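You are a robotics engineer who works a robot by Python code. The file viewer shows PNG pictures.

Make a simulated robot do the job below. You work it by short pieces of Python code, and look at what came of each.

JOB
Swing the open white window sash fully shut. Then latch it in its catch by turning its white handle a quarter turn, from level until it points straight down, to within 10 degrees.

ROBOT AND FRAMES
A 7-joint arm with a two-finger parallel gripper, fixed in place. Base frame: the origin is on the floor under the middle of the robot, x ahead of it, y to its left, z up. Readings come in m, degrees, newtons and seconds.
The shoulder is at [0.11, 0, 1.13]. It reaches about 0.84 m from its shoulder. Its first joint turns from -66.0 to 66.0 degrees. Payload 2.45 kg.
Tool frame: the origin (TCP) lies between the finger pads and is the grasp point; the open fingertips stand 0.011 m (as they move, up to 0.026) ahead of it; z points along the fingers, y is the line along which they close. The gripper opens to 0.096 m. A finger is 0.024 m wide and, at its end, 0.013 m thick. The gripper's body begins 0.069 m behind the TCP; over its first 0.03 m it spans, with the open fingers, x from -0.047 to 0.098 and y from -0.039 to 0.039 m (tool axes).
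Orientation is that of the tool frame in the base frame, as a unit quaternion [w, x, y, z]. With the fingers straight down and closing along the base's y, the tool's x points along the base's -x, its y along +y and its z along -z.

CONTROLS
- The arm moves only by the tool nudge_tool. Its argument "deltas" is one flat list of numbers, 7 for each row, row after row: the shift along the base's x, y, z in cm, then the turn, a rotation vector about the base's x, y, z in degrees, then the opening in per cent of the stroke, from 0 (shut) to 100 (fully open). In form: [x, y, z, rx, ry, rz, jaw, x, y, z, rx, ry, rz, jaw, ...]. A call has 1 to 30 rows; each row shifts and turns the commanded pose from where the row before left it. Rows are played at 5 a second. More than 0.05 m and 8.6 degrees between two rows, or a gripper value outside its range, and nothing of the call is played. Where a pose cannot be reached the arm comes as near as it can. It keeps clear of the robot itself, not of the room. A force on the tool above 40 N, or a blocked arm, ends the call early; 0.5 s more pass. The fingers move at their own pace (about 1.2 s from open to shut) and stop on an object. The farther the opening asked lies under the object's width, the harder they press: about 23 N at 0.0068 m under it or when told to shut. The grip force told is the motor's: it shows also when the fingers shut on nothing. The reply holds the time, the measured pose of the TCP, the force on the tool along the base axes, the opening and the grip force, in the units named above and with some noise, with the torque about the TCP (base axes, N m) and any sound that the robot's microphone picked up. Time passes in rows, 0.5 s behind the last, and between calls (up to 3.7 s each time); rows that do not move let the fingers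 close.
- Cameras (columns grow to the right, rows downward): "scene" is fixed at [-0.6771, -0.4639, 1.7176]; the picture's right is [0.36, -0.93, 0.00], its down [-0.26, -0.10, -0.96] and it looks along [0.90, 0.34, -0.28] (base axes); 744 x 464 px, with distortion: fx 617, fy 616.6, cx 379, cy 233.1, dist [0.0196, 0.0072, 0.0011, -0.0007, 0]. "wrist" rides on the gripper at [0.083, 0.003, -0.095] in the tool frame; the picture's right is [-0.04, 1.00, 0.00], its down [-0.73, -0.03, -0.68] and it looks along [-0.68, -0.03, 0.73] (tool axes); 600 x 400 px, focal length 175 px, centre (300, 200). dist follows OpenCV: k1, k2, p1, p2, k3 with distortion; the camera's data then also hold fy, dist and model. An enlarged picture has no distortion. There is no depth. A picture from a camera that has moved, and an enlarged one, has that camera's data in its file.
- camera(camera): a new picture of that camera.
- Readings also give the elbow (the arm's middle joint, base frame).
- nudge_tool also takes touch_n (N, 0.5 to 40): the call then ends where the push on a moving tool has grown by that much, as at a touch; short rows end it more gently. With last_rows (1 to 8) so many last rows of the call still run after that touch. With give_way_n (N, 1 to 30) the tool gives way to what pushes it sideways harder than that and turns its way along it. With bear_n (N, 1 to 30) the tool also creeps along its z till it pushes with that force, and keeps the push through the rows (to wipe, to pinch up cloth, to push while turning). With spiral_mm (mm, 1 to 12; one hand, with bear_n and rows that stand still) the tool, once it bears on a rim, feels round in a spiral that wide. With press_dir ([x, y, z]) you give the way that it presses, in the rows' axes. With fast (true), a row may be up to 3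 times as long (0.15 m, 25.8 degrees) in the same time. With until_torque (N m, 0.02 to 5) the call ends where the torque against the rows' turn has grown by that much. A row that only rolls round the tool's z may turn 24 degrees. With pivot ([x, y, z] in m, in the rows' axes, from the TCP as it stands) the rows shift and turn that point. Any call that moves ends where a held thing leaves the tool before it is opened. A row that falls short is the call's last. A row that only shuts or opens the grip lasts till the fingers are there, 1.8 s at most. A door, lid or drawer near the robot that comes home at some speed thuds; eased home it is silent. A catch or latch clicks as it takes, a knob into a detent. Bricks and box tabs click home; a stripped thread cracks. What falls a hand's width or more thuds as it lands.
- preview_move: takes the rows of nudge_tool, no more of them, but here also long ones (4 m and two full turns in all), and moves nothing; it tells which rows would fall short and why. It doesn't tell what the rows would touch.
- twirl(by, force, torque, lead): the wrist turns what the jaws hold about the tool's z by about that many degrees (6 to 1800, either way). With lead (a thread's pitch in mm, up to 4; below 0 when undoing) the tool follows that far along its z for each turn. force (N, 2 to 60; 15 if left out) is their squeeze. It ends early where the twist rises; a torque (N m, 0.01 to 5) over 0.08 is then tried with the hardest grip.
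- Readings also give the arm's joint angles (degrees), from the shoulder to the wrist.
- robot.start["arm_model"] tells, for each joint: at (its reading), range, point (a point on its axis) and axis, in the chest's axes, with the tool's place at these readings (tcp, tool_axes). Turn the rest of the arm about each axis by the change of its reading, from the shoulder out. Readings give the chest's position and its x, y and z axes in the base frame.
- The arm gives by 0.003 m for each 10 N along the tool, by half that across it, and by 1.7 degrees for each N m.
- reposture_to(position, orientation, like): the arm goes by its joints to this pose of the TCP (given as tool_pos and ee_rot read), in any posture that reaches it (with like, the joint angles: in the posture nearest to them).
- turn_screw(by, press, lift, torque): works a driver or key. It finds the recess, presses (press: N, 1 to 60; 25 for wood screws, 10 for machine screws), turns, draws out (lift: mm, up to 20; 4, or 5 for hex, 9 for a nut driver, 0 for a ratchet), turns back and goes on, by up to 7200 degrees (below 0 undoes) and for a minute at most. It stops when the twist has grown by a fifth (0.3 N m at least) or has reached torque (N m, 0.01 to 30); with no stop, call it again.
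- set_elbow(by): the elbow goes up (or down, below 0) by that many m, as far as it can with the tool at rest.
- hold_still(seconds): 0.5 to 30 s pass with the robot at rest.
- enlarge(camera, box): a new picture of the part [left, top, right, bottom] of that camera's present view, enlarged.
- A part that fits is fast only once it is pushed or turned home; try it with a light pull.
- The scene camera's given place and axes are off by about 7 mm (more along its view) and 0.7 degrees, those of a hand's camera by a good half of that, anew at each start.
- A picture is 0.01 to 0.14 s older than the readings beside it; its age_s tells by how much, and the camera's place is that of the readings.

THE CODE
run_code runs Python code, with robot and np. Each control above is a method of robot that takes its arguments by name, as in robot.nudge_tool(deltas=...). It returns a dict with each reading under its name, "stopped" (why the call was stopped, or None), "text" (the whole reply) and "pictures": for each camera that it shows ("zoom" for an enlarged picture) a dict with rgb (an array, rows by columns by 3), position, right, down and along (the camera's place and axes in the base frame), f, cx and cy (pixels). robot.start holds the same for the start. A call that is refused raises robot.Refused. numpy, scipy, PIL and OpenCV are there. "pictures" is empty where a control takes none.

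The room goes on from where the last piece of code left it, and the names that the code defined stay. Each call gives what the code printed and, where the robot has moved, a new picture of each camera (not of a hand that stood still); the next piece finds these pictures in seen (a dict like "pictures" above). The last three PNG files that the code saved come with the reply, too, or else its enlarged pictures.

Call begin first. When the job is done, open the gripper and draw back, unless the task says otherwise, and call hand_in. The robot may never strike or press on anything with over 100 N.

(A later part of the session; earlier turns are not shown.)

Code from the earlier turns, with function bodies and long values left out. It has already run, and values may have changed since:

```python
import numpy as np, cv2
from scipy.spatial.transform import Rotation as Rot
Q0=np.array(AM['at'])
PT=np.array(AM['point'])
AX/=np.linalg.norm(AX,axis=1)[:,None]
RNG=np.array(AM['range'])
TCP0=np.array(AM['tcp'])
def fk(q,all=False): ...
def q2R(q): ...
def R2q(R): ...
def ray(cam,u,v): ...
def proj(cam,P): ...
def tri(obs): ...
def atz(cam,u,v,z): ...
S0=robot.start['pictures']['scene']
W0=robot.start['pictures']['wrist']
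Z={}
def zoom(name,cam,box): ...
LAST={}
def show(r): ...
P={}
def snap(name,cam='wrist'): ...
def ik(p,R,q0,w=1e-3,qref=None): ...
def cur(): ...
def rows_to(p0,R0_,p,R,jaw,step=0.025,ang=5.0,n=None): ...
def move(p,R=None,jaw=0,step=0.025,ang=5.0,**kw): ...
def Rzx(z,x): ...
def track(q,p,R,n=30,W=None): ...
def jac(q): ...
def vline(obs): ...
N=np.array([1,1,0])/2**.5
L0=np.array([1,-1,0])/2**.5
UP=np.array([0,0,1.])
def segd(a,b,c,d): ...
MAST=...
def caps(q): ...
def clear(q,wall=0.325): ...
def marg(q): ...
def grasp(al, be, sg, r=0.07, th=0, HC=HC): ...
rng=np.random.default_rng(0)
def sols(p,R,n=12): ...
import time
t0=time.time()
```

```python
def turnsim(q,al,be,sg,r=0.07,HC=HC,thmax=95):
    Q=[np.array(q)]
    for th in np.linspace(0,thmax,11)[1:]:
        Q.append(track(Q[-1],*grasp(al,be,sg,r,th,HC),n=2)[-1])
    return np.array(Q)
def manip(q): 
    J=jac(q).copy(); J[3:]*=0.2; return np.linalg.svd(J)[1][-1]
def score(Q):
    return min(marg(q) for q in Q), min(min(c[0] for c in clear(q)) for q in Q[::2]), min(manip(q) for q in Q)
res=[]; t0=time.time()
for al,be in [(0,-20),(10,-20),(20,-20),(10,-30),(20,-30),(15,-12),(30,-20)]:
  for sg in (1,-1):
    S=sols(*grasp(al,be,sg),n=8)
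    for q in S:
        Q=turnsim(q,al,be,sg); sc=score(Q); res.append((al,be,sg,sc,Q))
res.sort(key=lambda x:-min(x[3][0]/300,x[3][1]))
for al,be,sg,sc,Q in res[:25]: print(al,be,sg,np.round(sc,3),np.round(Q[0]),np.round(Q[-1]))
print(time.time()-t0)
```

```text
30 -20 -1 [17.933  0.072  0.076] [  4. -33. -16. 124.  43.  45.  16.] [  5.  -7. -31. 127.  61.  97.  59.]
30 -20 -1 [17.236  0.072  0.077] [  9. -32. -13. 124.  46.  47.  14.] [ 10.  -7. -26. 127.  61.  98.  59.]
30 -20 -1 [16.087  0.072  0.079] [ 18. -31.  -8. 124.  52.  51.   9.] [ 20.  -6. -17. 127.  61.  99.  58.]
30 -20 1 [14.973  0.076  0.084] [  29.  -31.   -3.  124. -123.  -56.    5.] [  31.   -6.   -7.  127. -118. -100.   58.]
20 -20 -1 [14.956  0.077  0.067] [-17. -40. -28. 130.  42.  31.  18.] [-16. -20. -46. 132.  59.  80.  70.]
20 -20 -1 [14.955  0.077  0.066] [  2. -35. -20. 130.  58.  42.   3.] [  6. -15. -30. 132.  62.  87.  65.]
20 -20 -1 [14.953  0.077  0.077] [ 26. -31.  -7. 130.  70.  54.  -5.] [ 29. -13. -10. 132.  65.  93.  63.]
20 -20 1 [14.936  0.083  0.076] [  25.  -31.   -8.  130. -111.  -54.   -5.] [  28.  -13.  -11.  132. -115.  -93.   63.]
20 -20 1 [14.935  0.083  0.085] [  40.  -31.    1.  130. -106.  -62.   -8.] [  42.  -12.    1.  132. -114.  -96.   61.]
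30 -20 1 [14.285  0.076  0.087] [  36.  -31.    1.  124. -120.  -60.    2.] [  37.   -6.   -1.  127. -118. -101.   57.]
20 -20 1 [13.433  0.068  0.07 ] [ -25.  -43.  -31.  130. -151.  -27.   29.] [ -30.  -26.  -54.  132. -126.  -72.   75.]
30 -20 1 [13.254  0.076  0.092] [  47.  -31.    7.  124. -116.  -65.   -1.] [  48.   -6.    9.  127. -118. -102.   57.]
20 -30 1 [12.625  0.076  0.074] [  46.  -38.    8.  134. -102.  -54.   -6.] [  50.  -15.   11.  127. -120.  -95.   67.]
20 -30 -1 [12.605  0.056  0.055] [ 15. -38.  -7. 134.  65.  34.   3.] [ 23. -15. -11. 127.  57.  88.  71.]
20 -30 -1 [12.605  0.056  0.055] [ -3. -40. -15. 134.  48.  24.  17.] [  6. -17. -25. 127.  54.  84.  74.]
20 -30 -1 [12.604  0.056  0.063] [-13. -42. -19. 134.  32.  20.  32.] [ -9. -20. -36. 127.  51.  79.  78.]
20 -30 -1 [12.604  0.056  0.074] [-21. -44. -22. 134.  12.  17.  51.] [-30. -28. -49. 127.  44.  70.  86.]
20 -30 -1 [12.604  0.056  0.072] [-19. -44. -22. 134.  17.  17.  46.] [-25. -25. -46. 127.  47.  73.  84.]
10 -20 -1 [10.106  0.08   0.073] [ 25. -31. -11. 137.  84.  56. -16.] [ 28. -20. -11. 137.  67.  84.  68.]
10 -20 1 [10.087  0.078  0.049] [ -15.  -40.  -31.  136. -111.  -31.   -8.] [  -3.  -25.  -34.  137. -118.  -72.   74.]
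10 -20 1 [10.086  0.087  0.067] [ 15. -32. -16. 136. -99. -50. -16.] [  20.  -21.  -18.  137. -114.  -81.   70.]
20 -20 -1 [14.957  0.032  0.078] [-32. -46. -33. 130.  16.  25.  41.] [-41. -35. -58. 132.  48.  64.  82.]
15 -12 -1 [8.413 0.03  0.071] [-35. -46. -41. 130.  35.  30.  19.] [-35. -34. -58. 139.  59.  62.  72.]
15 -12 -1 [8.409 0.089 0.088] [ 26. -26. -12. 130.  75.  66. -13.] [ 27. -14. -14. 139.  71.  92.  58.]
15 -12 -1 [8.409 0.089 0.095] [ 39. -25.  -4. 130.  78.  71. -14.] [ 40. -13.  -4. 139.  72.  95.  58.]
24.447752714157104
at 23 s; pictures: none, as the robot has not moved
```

```python
HG=np.array([0.875,-0.402,0]); A_OPEN=160.5; A_SHUT=135.0
MAST[2]=(np.array([0.15,-0.41,1.46]),np.array([0.10,-0.47,1.48]),0.075)
def sax(a):
    a=np.radians(a); d=np.array([np.cos(a),np.sin(a),0]); m=np.array([-np.sin(a),np.cos(a),0]); return d,m   # d radial, m: inner normal (into the room)
print(sax(A_OPEN),sax(A_SHUT))
def sashclear(q,a):
    d,m=sax(a); C=caps(q); out=[]
    for k,(A,B,r) in C.items():
        X=A+(B-A)*np.linspace(0,1,10)[:,None]-HG; u=X@d; v=X@m
        du=np.maximum(u-0.69,0); dv=np.maximum(np.maximum(v-0.003,-0.075-v),0)
        out.append((round(float(np.hypot(du,dv).min()-r),3),k))
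    return min(out)
def toolR(yaw,pitch,roll):
    y,p_=np.radians([yaw,pitch]); z=[np.cos(y)*np.cos(p_),np.sin(y)*np.cos(p_),np.sin(p_)]
    return Rzx(z,[0,0,-1])@Rot.from_rotvec([0,0,np.radians(roll)]).as_matrix()
def pushpose(a,off,yaw,pitch=-15,roll=-160,z=1.58,rad=0.657):
    d,m=sax(a); R=toolR(yaw,pitch,roll); tip=HG+d*rad+m*off+UP*z
    return tip-R[:,2]*0.026,R
def simpath(q,W,verbose=False):
    worst=[1,1,1,999]; 
    for (p,R,a) in W:
        Q=track(q,p,R,n=8); q=Q[-1]
        for qq in Q[1::2]:
            c=clear(qq); s=sashclear(qq,a); worst=[min(worst[0],c[0][0]),min(worst[1],c[1][0]),min(worst[2],s[0]),min(worst[3],marg(qq))]
        if verbose: print(np.round(p,3),np.round(q),'elbow',np.round(fk(q,True)[2][3],2),[(round(float(x[0]),3),x[1]) for x in clear(q)],sashclear(q,a))
    return q,np.round(worst,3)
qn=np.array(LAST['joint angles']); p,R=cur()
for roll in (-160,-120,-90,-45,0):
  for yaw in (10,22):
    W=[(p,toolR(0,-11,roll),A_OPEN),(np.array([0.15,-0.22,1.62]),toolR(yaw,-15,roll),A_OPEN),(*pushpose(A_OPEN,0.04,yaw,roll=roll),A_OPEN)]
    W+=[(*pushpose(a,0.012,yaw+(30-yaw)*(A_OPEN-a)/25.5,roll=roll),a) for a in np.linspace(A_OPEN,A_SHUT,6)]
    print(roll,yaw,simpath(qn,W))
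```

```text
(array([-0.9426,  0.3338,  0.    ]), array([-0.3338, -0.9426,  0.    ])) (array([-0.7071,  0.7071,  0.    ]), array([-0.7071, -0.7071,  0.    ]))
-160 10 (array([ -74.85  ,  -38.7022,  -19.6024,   75.4307,  -34.3692,   66.2771, -149.8922]), array([ -0.017,   0.075,   0.016, -10.85 ]))
-160 22 (array([ -75.5467,  -38.8573,  -19.5094,   75.4307,  -35.1564,   66.5616, -149.4448]), array([ -0.031,   0.075,   0.023, -11.547]))
-120 10 (array([ -62.4461,  -35.9327,  -20.7542,   75.437 ,  -20.121 ,   62.3162, -118.4097]), array([ 0.015,  0.075,  0.016, -3.503]))
-120 22 (array([ -64.664 ,  -36.4274,  -20.622 ,   75.437 ,  -22.6875,   62.8668, -116.8277]), array([-0.016,  0.075,  0.023, -0.664]))
-90 10 (array([-53.3869, -33.9581, -20.9564,  75.449 ,  -9.6873,  60.7703, -94.9854]), array([ 0.031,  0.075,  0.016, -3.051]))
-90 22 (array([-56.1571, -34.5557, -20.9529,  75.449 , -12.8608,  61.1223, -92.9663]), array([-0.006,  0.075,  0.023,  2.9  ]))
-45 10 (array([-41.9027, -31.613 , -20.4207,  75.4711,   3.0808,  60.3468, -58.186 ]), array([ 0.04 ,  0.075,  0.016, -2.362]))
-45 22 (array([-42.3406, -31.6987, -20.4567,  75.4711,   2.6085,  60.3337, -57.8821]), array([0.009, 0.075, 0.023, 4.783]))
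0 10 (array([-30.3839, -29.5142, -19.0261,  75.4863,  14.9346,  61.389 , -20.7503]), array([ 0.041,  0.075,  0.016, -1.843]))
0 22 (array([-25.9863, -28.7902, -18.2885,  75.4862,  19.154 ,  62.1033, -23.3951]), array([0.026, 0.075, 0.023, 5.111]))
at 23 s; pictures: none, as the robot has not moved
```

```python
out=[]
for roll in (-90,-45):
  for yaw in (10,20):
    pb,Rb=np.array([0.15,-0.22,1.62]),toolR(yaw,-15,roll)
    for j1 in (-10,5,20,35,50):
        q,e1,e2=ik(pb,Rb,[j1,-30,-35,65,30,70,roll],w=3e-4)
        W=[(*pushpose(A_OPEN,0.04,yaw,roll=roll),A_OPEN)]
        W+=[(*pushpose(a,0.012,yaw+(30-yaw)*(A_OPEN-a)/25.5,roll=roll),a) for a in np.linspace(A_OPEN,A_SHUT,6)]
        qe,w=simpath(q,W); print(roll,yaw,j1,round(e1,4),np.round(q),np.round(fk(q,True)[2][3],2),round(clear(q)[0][0],3),'->',np.round(qe),w)
```

```text
-90 10 -10 0.002 [ -46.  -33.  -49.   15.    0.  115. -115.] [ 0.01 -0.13  1.41] 0.042 -> [ -28.  -29.  -19.   75.   17.   62. -112.] [0.056 0.075 0.016 9.908]
-90 10 5 0.002 [ -46.  -33.  -49.   15.    0.  115. -115.] [ 0.01 -0.13  1.41] 0.042 -> [ -28.  -29.  -19.   75.   17.   62. -112.] [0.056 0.075 0.016 9.907]
-90 10 20 0.002 [ -46.  -33.  -49.   15.    0.  115. -115.] [ 0.01 -0.13  1.41] 0.042 -> [ -28.  -29.  -19.   75.   17.   62. -112.] [0.056 0.075 0.016 9.906]
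-90 10 35 0.002 [ -46.  -33.  -49.   15.    0.  115. -115.] [ 0.01 -0.13  1.41] 0.042 -> [ -28.  -29.  -19.   75.   17.   62. -112.] [0.056 0.075 0.016 9.906]
-90 10 50 0.002 [ -46.  -33.  -49.   15.    0.  115. -115.] [ 0.01 -0.13  1.41] 0.042 -> [ -28.  -29.  -19.   75.   17.   62. -112.] [0.056 0.075 0.016 9.904]
-90 20 -10 0.0091 [ -50.  -37.  -44.   18.    0.  115. -116.] [ 0.01 -0.15  1.4 ] 0.028 -> [ -35.  -30.  -20.   75.   10.   61. -108.] [0.024 0.075 0.022 5.823]
-90 20 5 0.0091 [ -50.  -37.  -44.   18.    0.  115. -116.] [ 0.01 -0.15  1.4 ] 0.028 -> [ -35.  -30.  -20.   75.   10.   61. -108.] [0.024 0.075 0.022 5.823]
-90 20 20 0.0091 [ -50.  -37.  -44.   18.    0.  115. -116.] [ 0.01 -0.15  1.4 ] 0.028 -> [ -35.  -30.  -20.   75.   10.   61. -108.] [0.024 0.075 0.022 5.823]
-90 20 35 0.0091 [ -50.  -37.  -44.   18.    0.  115. -116.] [ 0.01 -0.15  1.4 ] 0.028 -> [ -35.  -30.  -20.   75.   10.   61. -108.] [0.024 0.075 0.022 5.823]
-90 20 50 0.0091 [ -50.  -37.  -44.   18.    0.  115. -116.] [ 0.01 -0.15  1.4 ] 0.028 -> [ -35.  -30.  -20.   75.   10.   61. -108.] [0.024 0.075 0.022 5.823]
-45 10 -10 0.002 [-46. -33. -49.  15.   0. 115. -70.] [ 0.01 -0.13  1.41] 0.042 -> [-28. -29. -19.  75.  17.  62. -67.] [0.044 0.075 0.016 9.909]
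-45 10 5 0.002 [-46. -33. -49.  15.   0. 115. -70.] [ 0.01 -0.13  1.41] 0.042 -> [-28. -29. -19.  75.  17.  62. -67.] [0.044 0.075 0.016 9.908]
-45 10 20 0.002 [-46. -33. -49.  15.   0. 115. -70.] [ 0.01 -0.13  1.41] 0.042 -> [-28. -29. -19.  75.  17.  62. -67.] [0.044 0.075 0.016 9.907]
-45 10 35 0.002 [-46. -33. -49.  15.   0. 115. -70.] [ 0.01 -0.13  1.41] 0.042 -> [-28. -29. -19.  75.  17.  62. -67.] [0.044 0.075 0.016 9.906]
-45 10 50 0.002 [-46. -33. -49.  15.   0. 115. -70.] [ 0.01 -0.13  1.41] 0.042 -> [-28. -29. -19.  75.  17.  62. -67.] [0.044 0.075 0.016 9.906]
-45 20 -10 0.0091 [-50. -37. -44.  18.   0. 115. -71.] [ 0.01 -0.15  1.4 ] 0.028 -> [-35. -30. -20.  75.  10.  61. -63.] [0.024 0.075 0.022 5.827]
-45 20 5 0.0091 [-50. -37. -44.  18.   0. 115. -71.] [ 0.01 -0.15  1.4 ] 0.028 -> [-35. -30. -20.  75.  10.  61. -63.] [0.024 0.075 0.022 5.827]
-45 20 20 0.0091 [-50. -37. -44.  18.   0. 115. -71.] [ 0.01 -0.15  1.4 ] 0.028 -> [-35. -30. -20.  75.  10.  61. -63.] [0.024 0.075 0.022 5.827]
-45 20 35 0.0091 [-50. -37. -44.  18.   0. 115. -71.] [ 0.01 -0.15  1.4 ] 0.028 -> [-35. -30. -20.  75.  10.  61. -63.] [0.024 0.075 0.022 5.827]
-45 20 50 0.0091 [-50. -37. -44.  18.   0. 115. -71.] [ 0.01 -0.15  1.4 ] 0.028 -> [-35. -30. -20.  75.  10.  61. -63.] [0.024 0.075 0.022 5.827]
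at 23 s; pictures: none, as the robot has not moved
```

```python
out=[]
for z in (1.50,1.55):
 for pitch in (0,15):
  for yaw in (0,10):
    roll=-110
    pb,Rb=np.array([0.16,-0.21,z]),toolR(yaw,pitch,roll)
    for j1 in (0,30,55):
        q,e1,e2=ik(pb,Rb,[j1,-40,-35,75,30,70,roll],w=3e-4)
        W=[(*pushpose(A_OPEN,0.04,yaw,pitch,roll,z),A_OPEN)]
        W+=[(*pushpose(a,0.012,yaw+(25-yaw)*(A_OPEN-a)/25.5,pitch,roll,z),a) for a in np.linspace(A_OPEN,A_SHUT,6)]
        qe,w=simpath(q,W); print(z,pitch,yaw,j1,round(e1,4),np.round(q),np.round(fk(q,True)[2][3],2),round(clear(q)[0][0],3),'->',np.round(qe),w)
```

```text
1.5 0 0 0 0.0 [  -5.  -66.  -37.   96.   12.   62. -149.] [-0.17 -0.04  1.28] 0.066 -> [ -22.  -46.  -14.  115.   30.   25. -148.] [ 0.034  0.076  0.013 19.4  ]
1.5 0 0 30 0.0 [   0.  -62.  -41.   96.   20.   64. -156.] [-0.17 -0.02  1.3 ] 0.066 -> [ -15.  -45.  -12.  115.   42.   29. -157.] [ 0.034  0.076  0.013 13.649]
1.5 0 0 55 0.0 [   5.  -58.  -44.   96.   28.   66. -163.] [-0.15  0.01  1.32] 0.066 -> [  -7.  -44.  -11.  115.   52.   33. -166.] [0.034 0.076 0.013 6.473]
1.5 0 10 0 0.0 [ -13.  -66.  -39.   91.   14.   69. -152.] [-0.17 -0.08  1.28] 0.046 -> [ -22.  -46.  -14.  115.   31.   26. -148.] [ 0.014  0.076  0.018 18.089]
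1.5 0 10 30 0.0 [  -8.  -62.  -44.   91.   22.   71. -158.] [-0.16 -0.06  1.3 ] 0.046 -> [ -15.  -45.  -12.  115.   42.   29. -158.] [ 0.014  0.076  0.018 11.286]
1.5 0 10 55 0.0 [  -3.  -58.  -47.   91.   29.   73. -163.] [-0.15 -0.04  1.32] 0.046 -> [  -8.  -44.  -11.  115.   51.   33. -165.] [0.014 0.076 0.018 5.657]
1.5 15 0 0 0.0 [  -9.  -76.  -35.  108.   13.   44. -153.] [-0.19 -0.06  1.23] 0.059 -> [ -41.  -53.  -18.  128.   26.   -3. -151.] [0.02  0.072 0.011 8.475]
1.5 15 0 30 0.0 [  -4.  -73.  -38.  108.   22.   46. -160.] [-0.19 -0.04  1.24] 0.059 -> [ -42.  -53.  -18.  128.   37.   -3. -163.] [0.02  0.072 0.011 8.114]
1.5 15 0 55 0.0 [   0.  -70.  -41.  108.   31.   48. -167.] [-0.19 -0.02  1.26] 0.059 -> [ -43.  -54.  -19.  128.   50.   -4. -176.] [ 0.02   0.072  0.011 -4.042]
1.5 15 10 0 0.0 [ -15.  -77.  -38.  103.   17.   52. -155.] [-0.18 -0.1   1.23] 0.036 -> [ -42.  -53.  -18.  128.   30.   -3. -156.] [-0.003  0.072  0.016  8.081]
1.5 15 10 30 0.0 [ -10.  -73.  -42.  103.   26.   54. -163.] [-0.18 -0.07  1.25] 0.036 -> [ -43.  -54.  -18.  128.   43.   -3. -168.] [-0.003  0.072  0.016  3.555]
1.5 15 10 55 0.0 [  -6.  -69.  -45.  103.   34.   57. -169.] [-0.18 -0.05  1.26] 0.036 -> [ -44.  -54.  -19.  128.   57.   -4. -183.] [ -0.003   0.072   0.016 -11.067]
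1.55 0 0 0 0.0 [  -6.  -58.  -37.   84.   14.   67. -147.] [-0.15 -0.05  1.32] 0.093 -> [ -18.  -41.  -12.  103.   31.   33. -145.] [ 0.067  0.076  0.013 23.654]
1.55 0 0 30 0.0 [  -1.  -55.  -40.   84.   23.   69. -153.] [-0.14 -0.02  1.33] 0.093 -> [ -10.  -40.  -11.  103.   42.   37. -153.] [ 0.067  0.076  0.013 16.768]
1.55 0 0 55 0.0 [   4.  -51.  -44.   84.   31.   71. -159.] [-0.13 -0.    1.35] 0.093 -> [  -1.  -39.   -9.  103.   51.   41. -159.] [ 0.067  0.076  0.013 10.888]
1.55 0 10 0 0.0 [ -15.  -59.  -39.   79.   16.   74. -149.] [-0.14 -0.08  1.32] 0.076 -> [ -18.  -41.  -12.  103.   31.   33. -145.] [ 0.051  0.076  0.018 20.906]
1.55 0 10 30 0.0 [ -10.  -55.  -44.   79.   24.   76. -154.] [-0.14 -0.06  1.33] 0.076 -> [ -10.  -40.  -11.  103.   41.   37. -153.] [ 0.051  0.076  0.018 14.988]
1.55 0 10 55 0.0 [  -6.  -52.  -47.   79.   31.   78. -159.] [-0.13 -0.04  1.34] 0.076 -> [  -3.  -39.   -9.  103.   49.   40. -158.] [ 0.051  0.076  0.018 10.183]
1.55 15 0 0 0.0 [  -9.  -69.  -34.   98.   16.   47. -151.] [-0.18 -0.06  1.27] 0.079 -> [ -36.  -48.  -16.  118.   29.    6. -151.] [ 0.044  0.072  0.011 15.947]
1.55 15 0 30 0.0 [  -4.  -66.  -37.   98.   25.   50. -158.] [-0.17 -0.04  1.28] 0.079 -> [ -34.  -48.  -16.  118.   43.    7. -163.] [0.044 0.072 0.011 8.623]
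1.55 15 0 55 0.0 [   1.  -62.  -41.   98.   35.   53. -165.] [-0.17 -0.01  1.3 ] 0.079 -> [ -31.  -47.  -15.  118.   58.    9. -178.] [ 0.044  0.072  0.011 -5.788]
1.55 15 10 0 0.0 [ -16.  -69.  -37.   93.   19.   55. -153.] [-0.17 -0.1   1.27] 0.06 -> [ -36.  -48.  -16.  118.   33.    6. -155.] [ 0.026  0.072  0.016 15.191]
1.55 15 10 30 0.0 [ -11.  -65.  -41.   93.   28.   57. -160.] [-0.17 -0.07  1.28] 0.06 -> [ -34.  -48.  -16.  118.   47.    7. -167.] [0.026 0.072 0.016 4.554]
1.55 15 10 55 0.0 [  -6.  -61.  -44.   93.   37.   61. -166.] [-0.16 -0.05  1.3 ] 0.06 -> [ -29.  -47.  -15.  118.   63.   10. -181.] [ 0.026  0.072  0.016 -9.44 ]
at 23 s; pictures: none, as the robot has not moved
```

```python
def jpath(q0,q1,a,n=12):
    w=[1,1,1,1]
    for s in np.linspace(0,1,n):
        q=q0+(q1-q0)*s; c=clear(q); w=np.minimum(w,[c[0][0],c[1][0],c[2][0],sashclear(q,a)[0]])
    return np.round(w,3)
def gojoint(q):
    p,R=fk(q); r=robot.reposture_to(position=[float(x) for x in p],orientation=R2q(R),like=[float(x) for x in q]); show(r); return r
ZP=1.57; roll=-90; yaw=6
qn=np.array(LAST['joint angles'])
qa,e1,e2=ik(np.array([0.15,-0.04,1.60]),toolR(0,-3,roll),[15,-50,-10,75,20,70,-115],w=3e-4); print(np.round(qa),e1,fk(qa,True)[2][3],jpath(qn,qa,A_OPEN))
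qb,e1,e2=ik(np.array([0.15,-0.215,ZP]),toolR(yaw,0,roll),[5,-53,-42,78,28,73,-135],w=3e-4); print(np.round(qb),e1,fk(qb,True)[2][3],jpath(qa,qb,A_OPEN))
W=[(*pushpose(A_OPEN,0.04,yaw,0,roll,ZP),A_OPEN)]
W+=[(*pushpose(a,0.012,yaw+(25-yaw)*(A_OPEN-a)/25.5,0,roll,ZP),a) for a in np.linspace(A_OPEN,A_SHUT,6)]
print(simpath(qb,W,True))
if jpath(qn,qa,A_OPEN).min()>0.04: gojoint(qa)
```

```text
[  14.  -55.  -15.   79.   22.   75. -110.] 4.185628118410027e-08 [-0.1353  0.0528  1.3358] [0.096 0.195 0.195 0.116]
[  -6.  -50.  -46.   74.   29.   78. -135.] 1.400844305395968e-07 [-0.1228 -0.0419  1.3517] [0.074 0.195 0.202 0.088]
[ 0.216 -0.223  1.57 ] [  -9.  -46.  -46.   78.   30.   69. -138.] elbow [-0.1  -0.05  1.37] [(0.045, 'cam'), (0.195, 'up'), (0.202, 'hand')] (0.041, 'fing')
[ 0.226 -0.197  1.57 ] [  -5.  -47.  -41.   83.   31.   66. -137.] elbow [-0.11 -0.04  1.37] [(0.062, 'cam'), (0.195, 'up'), (0.202, 'hand')] (0.016, 'fing')
[ 0.247 -0.144  1.57 ] [  -1.  -47.  -34.   89.   34.   63. -135.] elbow [-0.11 -0.02  1.37] [(0.098, 'cam'), (0.195, 'up'), (0.202, 'hand')] (0.021, 'fing')
[ 0.273 -0.093  1.57 ] [   0.  -47.  -26.   94.   37.   58. -134.] elbow [-0.11 -0.01  1.37] [(0.133, 'up'), (0.195, 'up'), (0.202, 'hand')] (0.026, 'fing')
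[ 0.304 -0.045  1.57 ] [   0.  -46.  -20.   97.   40.   53. -133.] elbow [-0.1  -0.01  1.37] [(0.133, 'up'), (0.185, 'hand'), (0.202, 'hand')] (0.032, 'fing')
[0.339 0.001 1.57 ] [  -1.  -42.  -14.   98.   43.   48. -133.] elbow [-0.09 -0.01  1.39] [(0.133, 'up'), (0.131, 'hand'), (0.202, 'hand')] (0.037, 'fing')
[0.378 0.043 1.57 ] [  -4.  -37.  -10.   98.   46.   42. -134.] elbow [-0.06 -0.02  1.4 ] [(0.13, 'up'), (0.076, 'hand'), (0.202, 'hand')] (0.041, 'fing')
(array([  -3.8621,  -37.2483,   -9.5591,   98.0748,   45.8621,   41.8521, -134.088 ]), array([ 0.045,  0.076,  0.016, 34.128]))
t 24.7 pos [0.1493, -0.0407, 1.5992] q [-0.488, 0.512, -0.512, 0.487] F [-0.9, 0.3, 0.1] T [0.0, 0.02, -0.04] w 0.0002 ff 13.6 
  J [11.7, -55.8, -13.9, 79.1, 19.6, 73.8, -108.6] elbow [-0.1415, 0.0455, 1.3356] stopped None
at 25 s; pictures: scene, wrist
```

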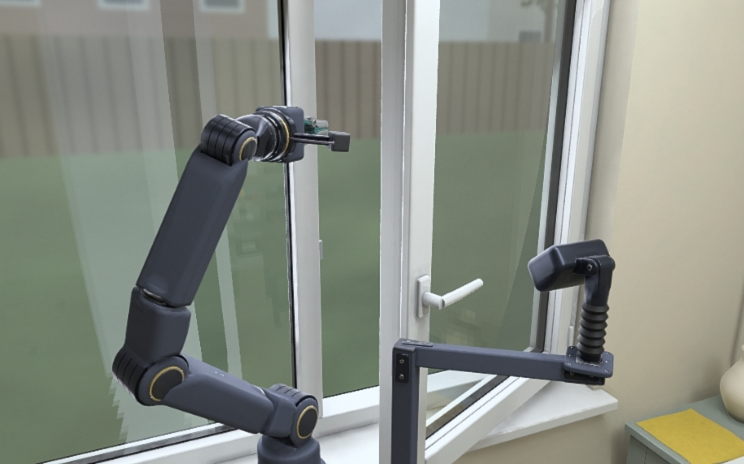

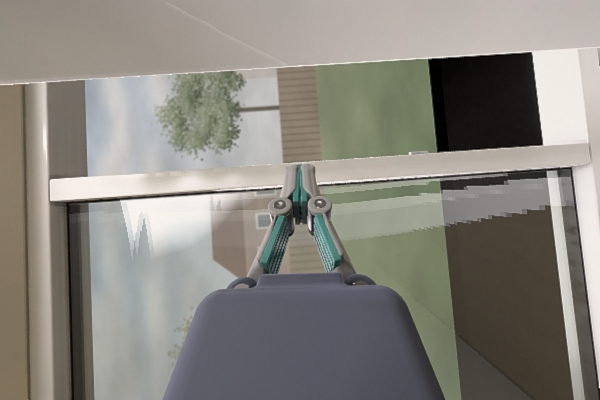

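```python
gojoint(qb); snap('p6')
```

```text
t 26.3 pos [0.1502, -0.215, 1.5698] q [0.526, -0.525, 0.473, -0.473] F [0.7, 0.0, 0.0] T [-0.01, -0.04, 0.0] w 0.0002 ff 14.6 
  J [0.9, -44.7, -52.1, 73.5, 39.5, 82.9, -141.6] elbow [-0.1068, -0.0203, 1.3722] stopped None
at 26 s; pictures: scene, wrist, p6.png
```

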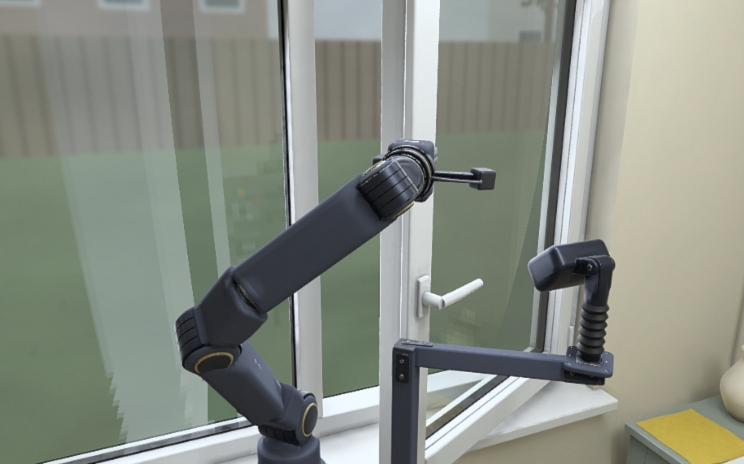

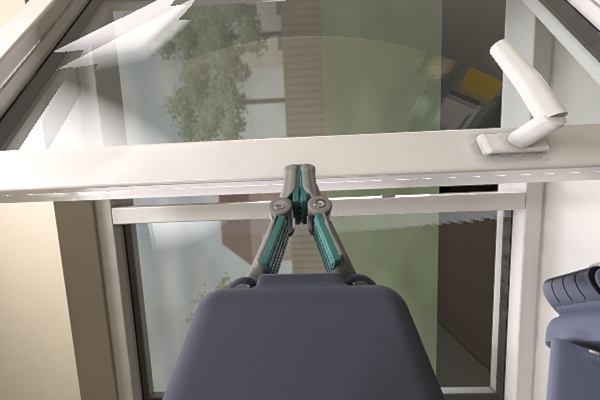

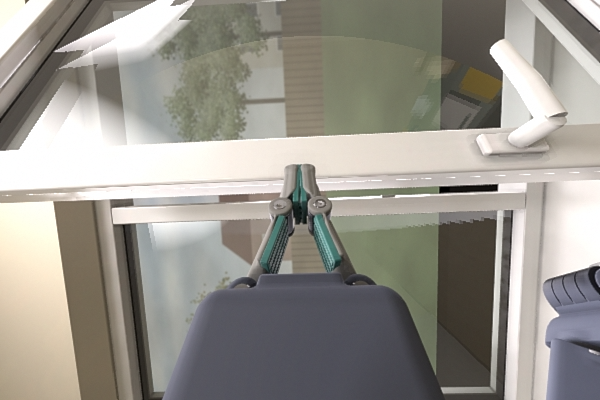

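```python
zoom('w7','wrist',[420,30,600,180])
zoom('w8','wrist',[210,110,390,230])
move(*pushpose(A_OPEN,0.04,yaw,0,roll,ZP),0)
snap('p7')
```

```text
t 27.4 pos [0.2178, -0.2231, 1.5706] q [0.526, -0.526, 0.474, -0.472] F [0.6, -0.7, -0.7] T [-0.01, 0.03, -0.02] w 0.0002 ff 14.0 
  J [-1.5, -40.2, -51.0, 78.1, 41.7, 74.1, -144.6] elbow [-0.0833, -0.026, 1.3876] stopped None
   ["joints allow a turn about the tool's z of: [330.0, -80.0]"]
at 27 s; pictures: scene, wrist, w7.png, w8.png, p7.png
```

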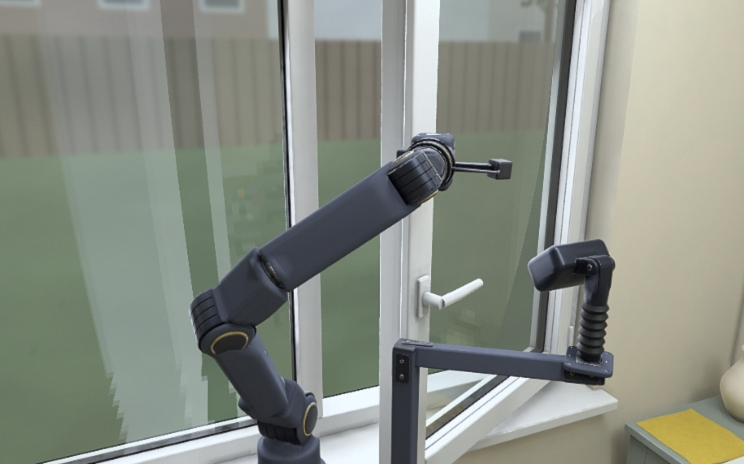

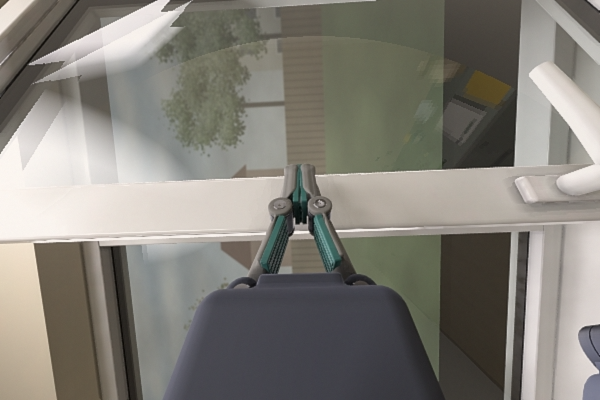

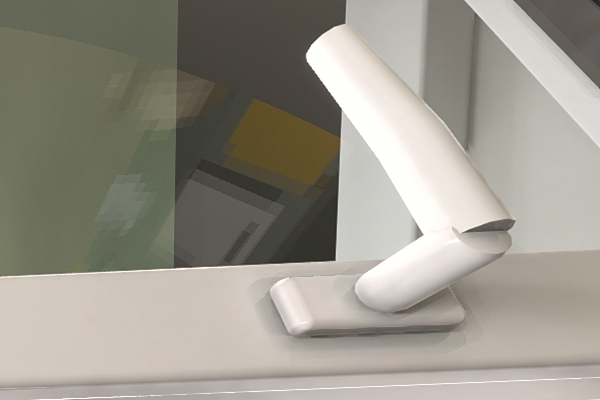

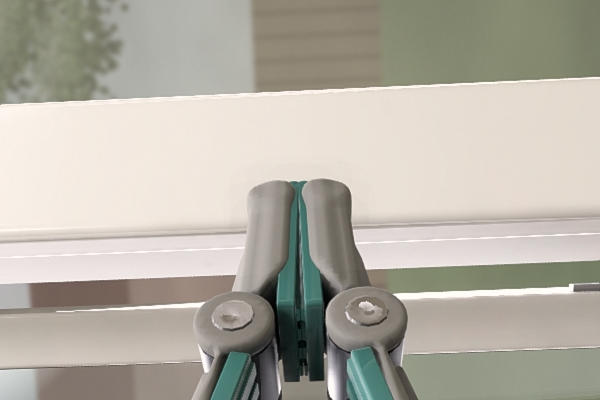

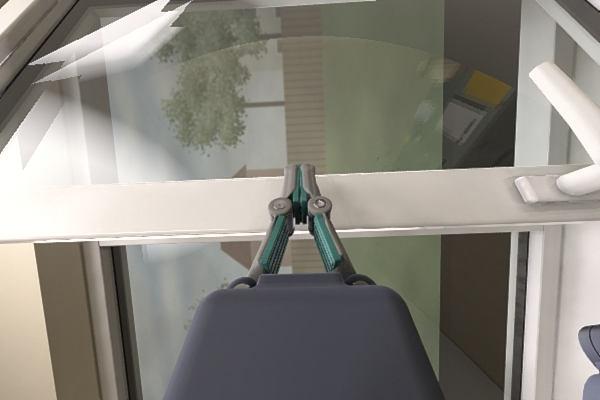

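```python
print('stile glass-side edge',vline([(Z['w8'],300,90),(P['p7'],250,178),(Z['s3'],345,100)]), vline([(Z['w8'],300,90),(P['p7'],250,178)]))
print('stile free inner edge',vline([(Z['w8'],200,229),(P['p7'],250,228),(Z['s3'],263,100),(Z['w5'],338,0)]))
print('neck end',tri([(Z['s3'],388,196),(Z['w5'],343,196),(Z['w7'],485,232)]))
print('neck end wrist only',tri([(Z['w5'],343,196),(Z['w7'],485,232)]))
print('neck base',tri([(Z['s3'],328,180),(Z['w5'],277,193),(Z['w7'],383,290)]))
print('tip',tri([(Z['s3'],533,119),(Z['w7'],326,42),(P['p7'],540,71)]),tri([(Z['w7'],326,42),(P['p7'],540,71)]))
```

```text
stile glass-side edge (array([ 0.2704, -0.1933]), array([-0.0004,  0.0002,  0.0002])) (array([ 0.2725, -0.1917]), array([0., 0.]))
stile free inner edge (array([ 0.2215, -0.17  ]), array([-0.0017,  0.0016,  0.    ,  0.0004]))
neck end (array([ 0.2298, -0.2242,  1.3295]), [0.0032, 0.0028, 0.003])
neck end wrist only (array([ 0.2322, -0.224 ,  1.3223]), [0.0004, 0.0004])
neck base (array([ 0.2429, -0.1935,  1.3273]), [0.0033, 0.003, 0.0034])
tip (array([ 0.3298, -0.2644,  1.3391]), [0.004, 0.0019, 0.0029]) (array([ 0.3375, -0.2607,  1.331 ]), [0.0012, 0.0012])
at 27 s; pictures: none, as the robot has not moved
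```

```python
def path_rows(poses,jaw,step=0.025,ang=5.0):
    p0,Rc=cur(); d=[]
    for p,R in poses:
        d+=rows_to(p0,Rc,p,R,jaw,step,ang); p0,Rc=np.array(p),R
    return d
def yawat(a): return 6+(25-6)*(A_OPEN-a)/25.5
poses=[pushpose(a,0.011,yawat(a),0,roll,ZP,0.660) for a in np.arange(A_OPEN,152.4,-1.0)]
r=robot.nudge_tool(deltas=path_rows(poses,0,0.012),touch_n=15); show(r)
```

```text
t 32.5 pos [0.2562, -0.1128, 1.5697] q [0.548, -0.548, 0.444, -0.449] F [0.5, -0.2, -0.2] T [-0.01, -0.01, 0.01] w 0.0002 ff 13.7 
  J [9.6, -44.6, -30.4, 92.2, 45.7, 65.6, -140.9] elbow [-0.0989, 0.0231, 1.3749] stopped None
   ["joints allow a turn about the tool's z of: [330.0, -100.0]"]
at 33 s; pictures: scene, wrist
```

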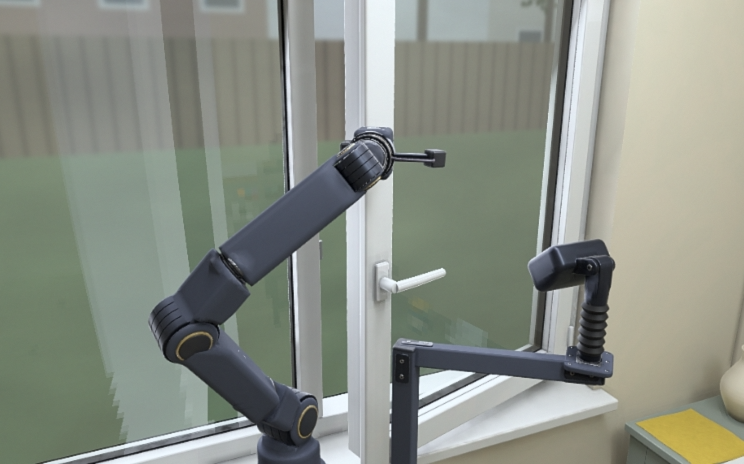

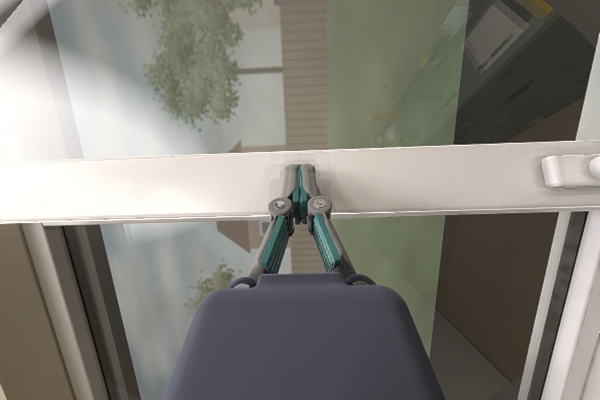

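```python
poses=[pushpose(a,0.011,yawat(a),0,roll,ZP,0.660) for a in np.arange(151.5,138.4,-1.0)]
r=robot.nudge_tool(deltas=path_rows(poses,0,0.013),touch_n=12); show(r)
```

```text
t 39.3 pos [0.3519, 0.0174, 1.57] q [-0.587, 0.59, -0.394, 0.39] F [0.0, -0.4, 0.7] T [0.02, 0.01, 0.0] w 0.0002 ff 14.0 
  J [9.8, -39.5, -10.3, 98.2, 54.6, 52.2, -139.3] elbow [-0.0728, 0.0259, 1.396] stopped None
   ["joints allow a turn about the tool's z of: [320.0, -100.0]"]
at 39 s; pictures: scene, wrist
```

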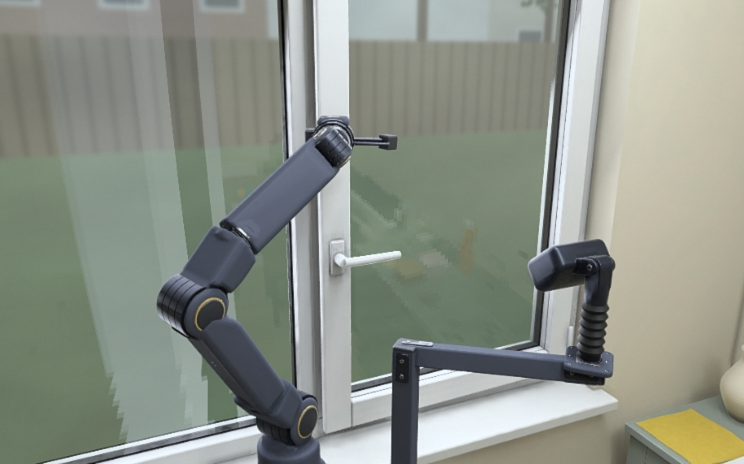

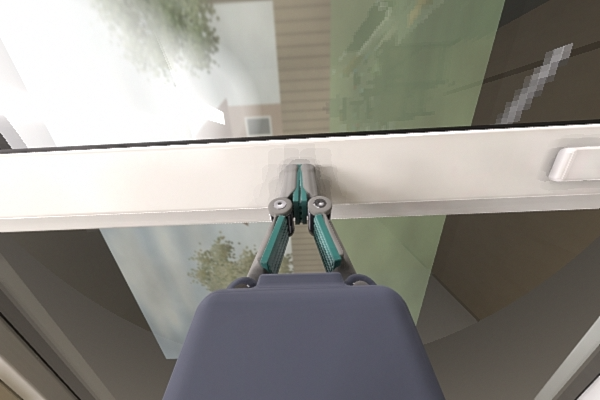

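```python
dd=N*0.25
r=robot.nudge_tool(deltas=[float(dd[0]),float(dd[1]),0,0,0,0,0]*22,touch_n=5); show(r)
r=robot.hold_still(seconds=0.6); show(r); print('n.p',np.array(r['tool_pos'])@N)
```

```text
t 42.3 pos [0.3687, 0.0338, 1.5693] q [-0.587, 0.59, -0.394, 0.39] F [-0.3, -0.1, -0.7] T [0.0, 0.01, 0.02] w 0.0002 ff 14.6 
  J [9.9, -38.0, -6.7, 98.5, 55.0, 48.4, -138.6] elbow [-0.0646, 0.0267, 1.4034] stopped stopped in row 12: the force on the tool changed by as much as was asked; the commanded pose now lies on the row's line, as far along as the tool got
   ["joints allow a turn about the tool's z of: [320.0, -100.0]", "stopped in row 12: the force on the tool changed by as much as was asked; the commanded pose now lies on the row's line, as far along as the tool got"]
t 42.9 pos [0.3682, 0.0343, 1.5694] q [-0.587, 0.589, -0.394, 0.391] F [-0.3, -1.0, -0.2] T [-0.01, -0.01, -0.03] w 0.0002 ff 13.8 
  J [10.0, -38.1, -6.5, 98.5, 54.9, 48.4, -138.5] elbow [-0.0657, 0.0288, 1.4045] stopped None
   ['mean force: [-0.34, -0.44, -0.1]']
n.p 0.2846104794275854
at 43 s; pictures: scene, wrist
```

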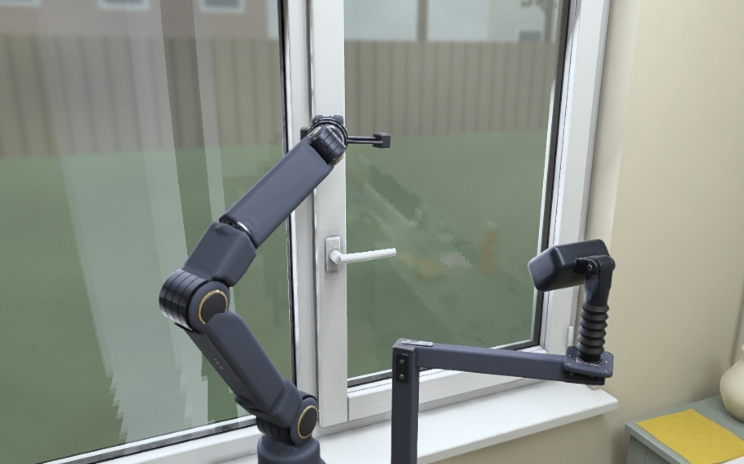

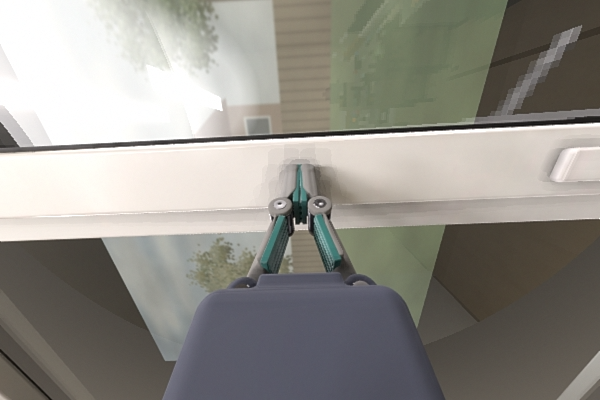

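```python
def step(v,jaw=0,hold=3,quiet=False,rv=(0,0,0),**kw):
    r=robot.nudge_tool(deltas=[float(x*100) for x in v]+[float(x) for x in rv]+[jaw]+[0,0,0,0,0,0,jaw]*hold,**kw); LAST.update(r)
    F=np.array(r.get('mean force',r['contact_force']))
    ex=[l for l in r['text'].split('\n') if not any(l.startswith(k) for k in ['time_s','tool_pos','ee_rot','contact_force','torque','grip_width','finger_force','joint angles','elbow','chest','mean force','joints allow'])]
    print('n.p %.4f'%(np.array(r['tool_pos'])@N),'Fn %.1f Fl %.1f Fz %.1f'%(F@N,F@L0,F[2]),ex)
    return F,r
for i in range(9):
    F,r=step(N*0.002)
    if F@N<-16 or r['stopped']: break
zoom('s4','scene',[280,190,420,330])
```

```text
n.p 0.2862 Fn -5.1 Fl 0.2 Fz 0.2 []
n.p 0.2862 Fn -10.1 Fl -0.1 Fz -0.1 []
n.p 0.2862 Fn -15.3 Fl -0.4 Fz -0.1 []
n.p 0.2862 Fn -18.9 Fl -2.2 Fz -0.3 []
at 47 s; pictures: scene, wrist, s4.png
```

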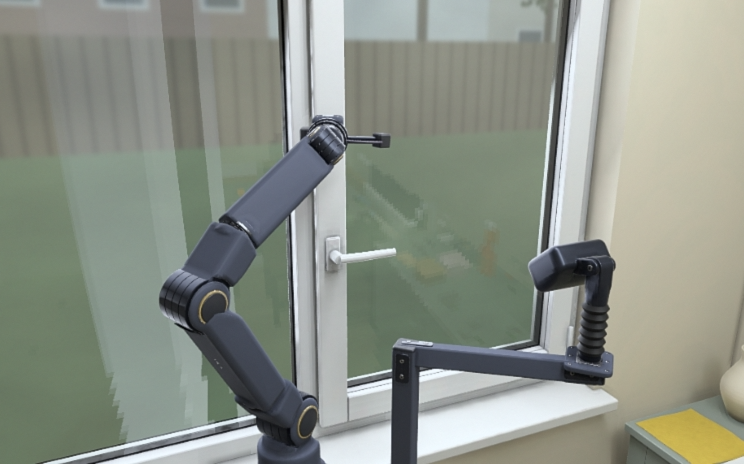

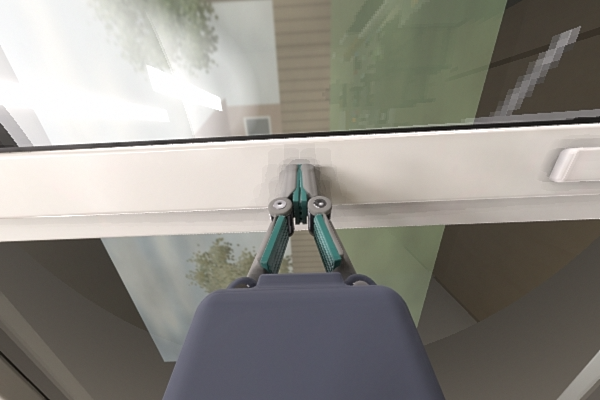

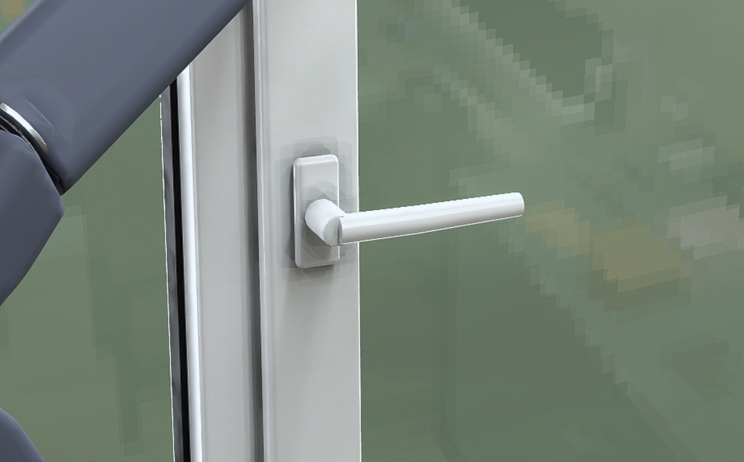

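```python
r=robot.nudge_tool(deltas=[float(-N[0]*0.3),float(-N[1]*0.3),0,0,0,0,0]*4+[float(-N[0]*1.5),float(-N[1]*1.5),0,0,0,0,0]*5); show(r)
snap('p8')
zoom('s5','scene',[280,190,420,330])
zoom('s6','scene',[270,340,470,464])
```

```text
t 48.7 pos [0.3135, -0.0198, 1.5708] q [-0.588, 0.589, -0.393, 0.39] F [-0.7, 0.7, 0.4] T [-0.03, 0.0, -0.02] w 0.0002 ff 13.7 
  J [7.5, -42.3, -18.3, 96.7, 52.0, 59.2, -139.9] elbow [-0.0869, 0.0195, 1.3868] stopped None
   ["joints allow a turn about the tool's z of: [320.0, -90.0]"]
at 49 s; pictures: scene, wrist, p8.png, s5.png, s6.png
```

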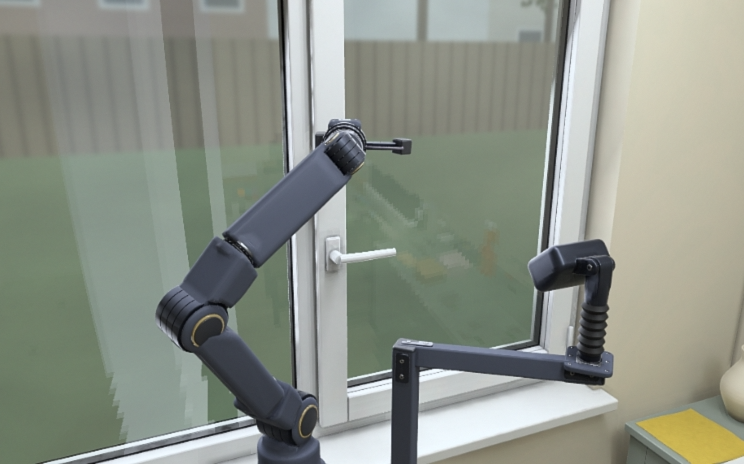

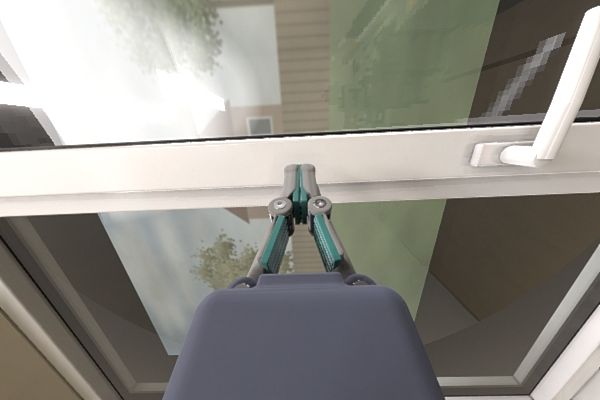

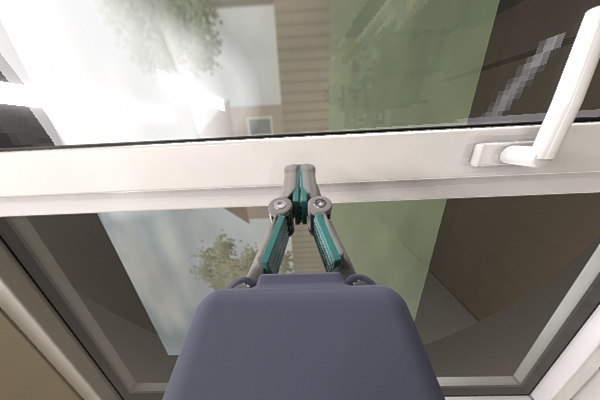

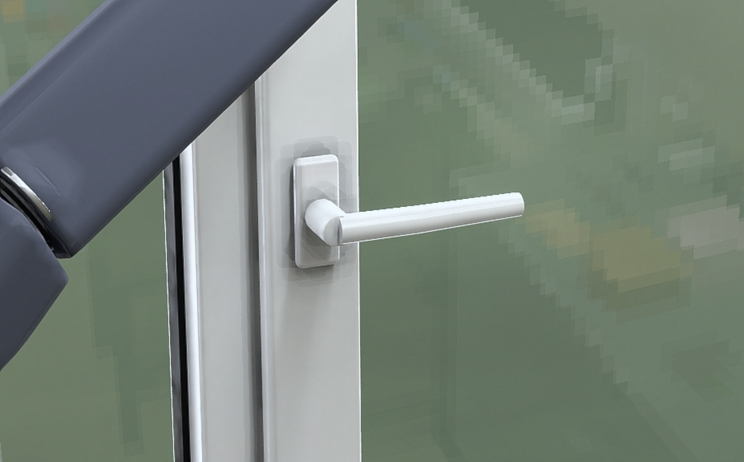

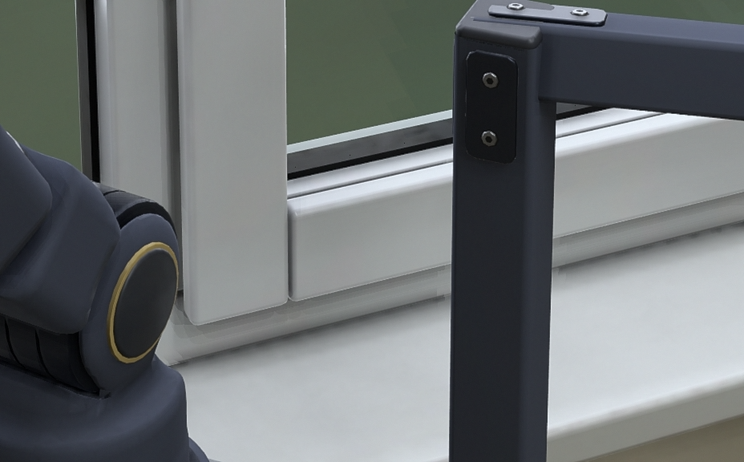

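```python
ne=tri([(Z['s5'],340,229),(P['p8'],545,155)]); tp=tri([(Z['s5'],521,204),(P['p8'],592,10)]); nb=tri([(Z['s5'],321,215),(P['p8'],507,155)])
for nm,x in [('neck end',ne),('tip',tp),('base',nb)]: print(nm,x,'n',x[0]@N,'l',x[0]@L0)
HC=np.array([0.353,0.029,1.328])
al,be,sg=20,-20,-1
pg,Rg=grasp(al,be,sg,0.07,0,HC)
qg,e1,e2=ik(pg,Rg,[22,-33,-9,130,68,52,-3],w=3e-4); print(np.round(qg),e1,score(turnsim(qg,al,be,sg,0.07,HC)))
qpre=track(qg,pg-Rg[:,2]*0.075+UP*0.02,Rg)[-1]; print(np.round(qpre),clear(qpre),fk(qpre,True)[2][[3,5]])
qn=np.array(LAST['joint angles'])
print(jpath(qn,qpre,135.7))
for s in np.linspace(0,1,7): print(fk(qn+(qpre-qn)*s)[0], fk(qn+(qpre-qn)*s)[0]@N)
```

```text
neck end (array([0.3613, 0.0125, 1.3372]), [0.002, 0.002]) n 0.2643061725371683 l 0.24665364756339084
tip (array([ 0.4477, -0.0645,  1.3368]), [0.0035, 0.0035]) n 0.2710234834857477 l 0.3621804625709306
base (array([0.3814, 0.0356, 1.3377]), [0.0006, 0.0006]) n 0.29489958622412177 l 0.24452935074255758
[ 23. -34. -12. 132.  66.  55.  -4.] 3.1990854254827564e-08 (np.float64(13.456188729703769), np.float64(0.09226193651019332), np.float64(0.07860022819769677))
[ 26. -40. -20. 124.  56.  70.   4.] ((np.float64(0.0987972814960638), 'hand'), (np.float64(0.1584886559559291), 'cam'), (np.float64(0.1592552401570726), 'cam')) [[-0.0612  0.0744  1.3952]
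 [ 0.1499 -0.132   1.4417]]
[0.099 0.158 0.155 0.118]
[ 0.3124 -0.0195  1.571 ] 0.2071058784713573
[ 0.3242 -0.0265  1.5366] 0.21053433678330974
[ 0.3326 -0.0332  1.5023] 0.2117279690648494
[ 0.3379 -0.0392  1.4684] 0.2111692783233923
[ 0.3402 -0.0441  1.4352] 0.20935222169051787
[ 0.3399 -0.0475  1.403 ] 0.20676751591299367
[ 0.3375 -0.0492  1.3721] 0.20388812379631066
at 49 s; pictures: none, as the robot has not moved
```

```python
gojoint(qpre)
r=robot.nudge_tool(deltas=[0,0,0,0,0,0,55]); show(r)
snap('p9')
zoom('w9','wrist',[200,70,420,250])
```

```text
t 51.9 pos [0.3369, -0.0496, 1.3721] q [0.347, 0.402, 0.707, 0.468] F [0.6, -0.2, -0.1] T [0.0, -0.02, -0.01] w 0.0002 ff 14.4 
  J [27.9, -39.4, -19.8, 124.1, 56.4, 70.5, 3.9] elbow [-0.0582, 0.0781, 1.3935] stopped None
t 53.2 pos [0.3368, -0.0495, 1.3721] q [0.347, 0.402, 0.707, 0.468] F [-0.2, -0.7, -0.3] T [0.02, 0.0, 0.04] w 0.0523 ff 0.1 
  J [27.9, -39.4, -19.8, 124.0, 56.3, 70.6, 3.9] elbow [-0.0582, 0.0781, 1.3935] stopped None
   ['mean force: [0.19, 0.26, 0.13]', "joints allow a turn about the tool's z of: [180.0, -260.0]"]
at 53 s; pictures: scene, wrist, p9.png, w9.png
```

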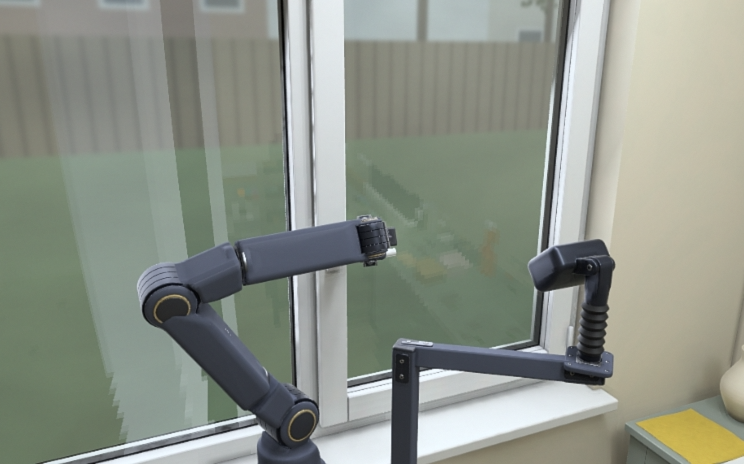

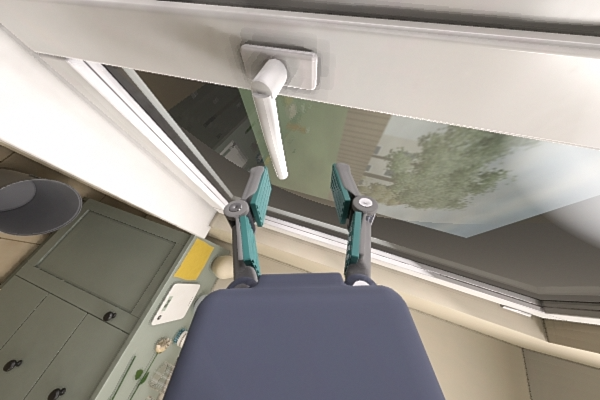

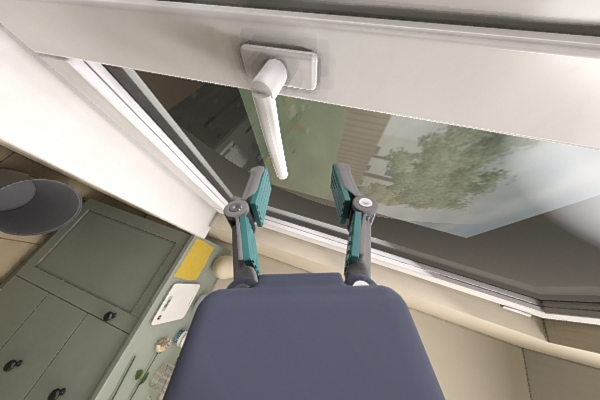

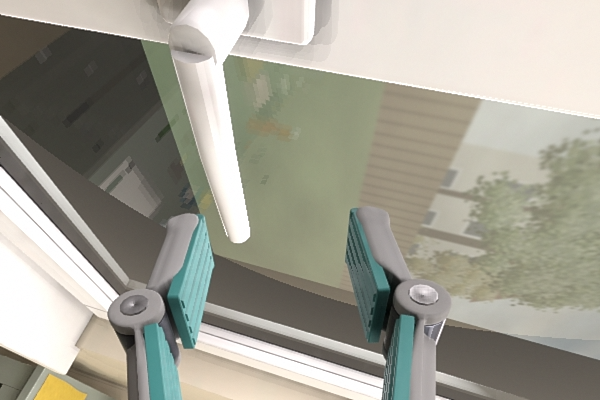

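```python
zoom('w10','wrist',[200,10,380,130])
p,R=cur()
move(p+np.array([0,0,-0.045]),R,55)
snap('p10')
zoom('w11','wrist',[240,20,480,200])
```

```text
t 54.0 pos [0.3382, -0.0489, 1.327] q [0.349, 0.4, 0.706, 0.47] F [-0.1, 0.4, 0.0] T [-0.04, 0.04, -0.01] w 0.0523 ff 0.1 
  J [26.8, -40.6, -22.2, 133.0, 57.5, 66.6, -3.9] elbow [-0.0653, 0.08, 1.3945] stopped None
   ["joints allow a turn about the tool's z of: [180.0, -240.0]"]
at 54 s; pictures: scene, wrist, w10.png, p10.png, w11.png
```

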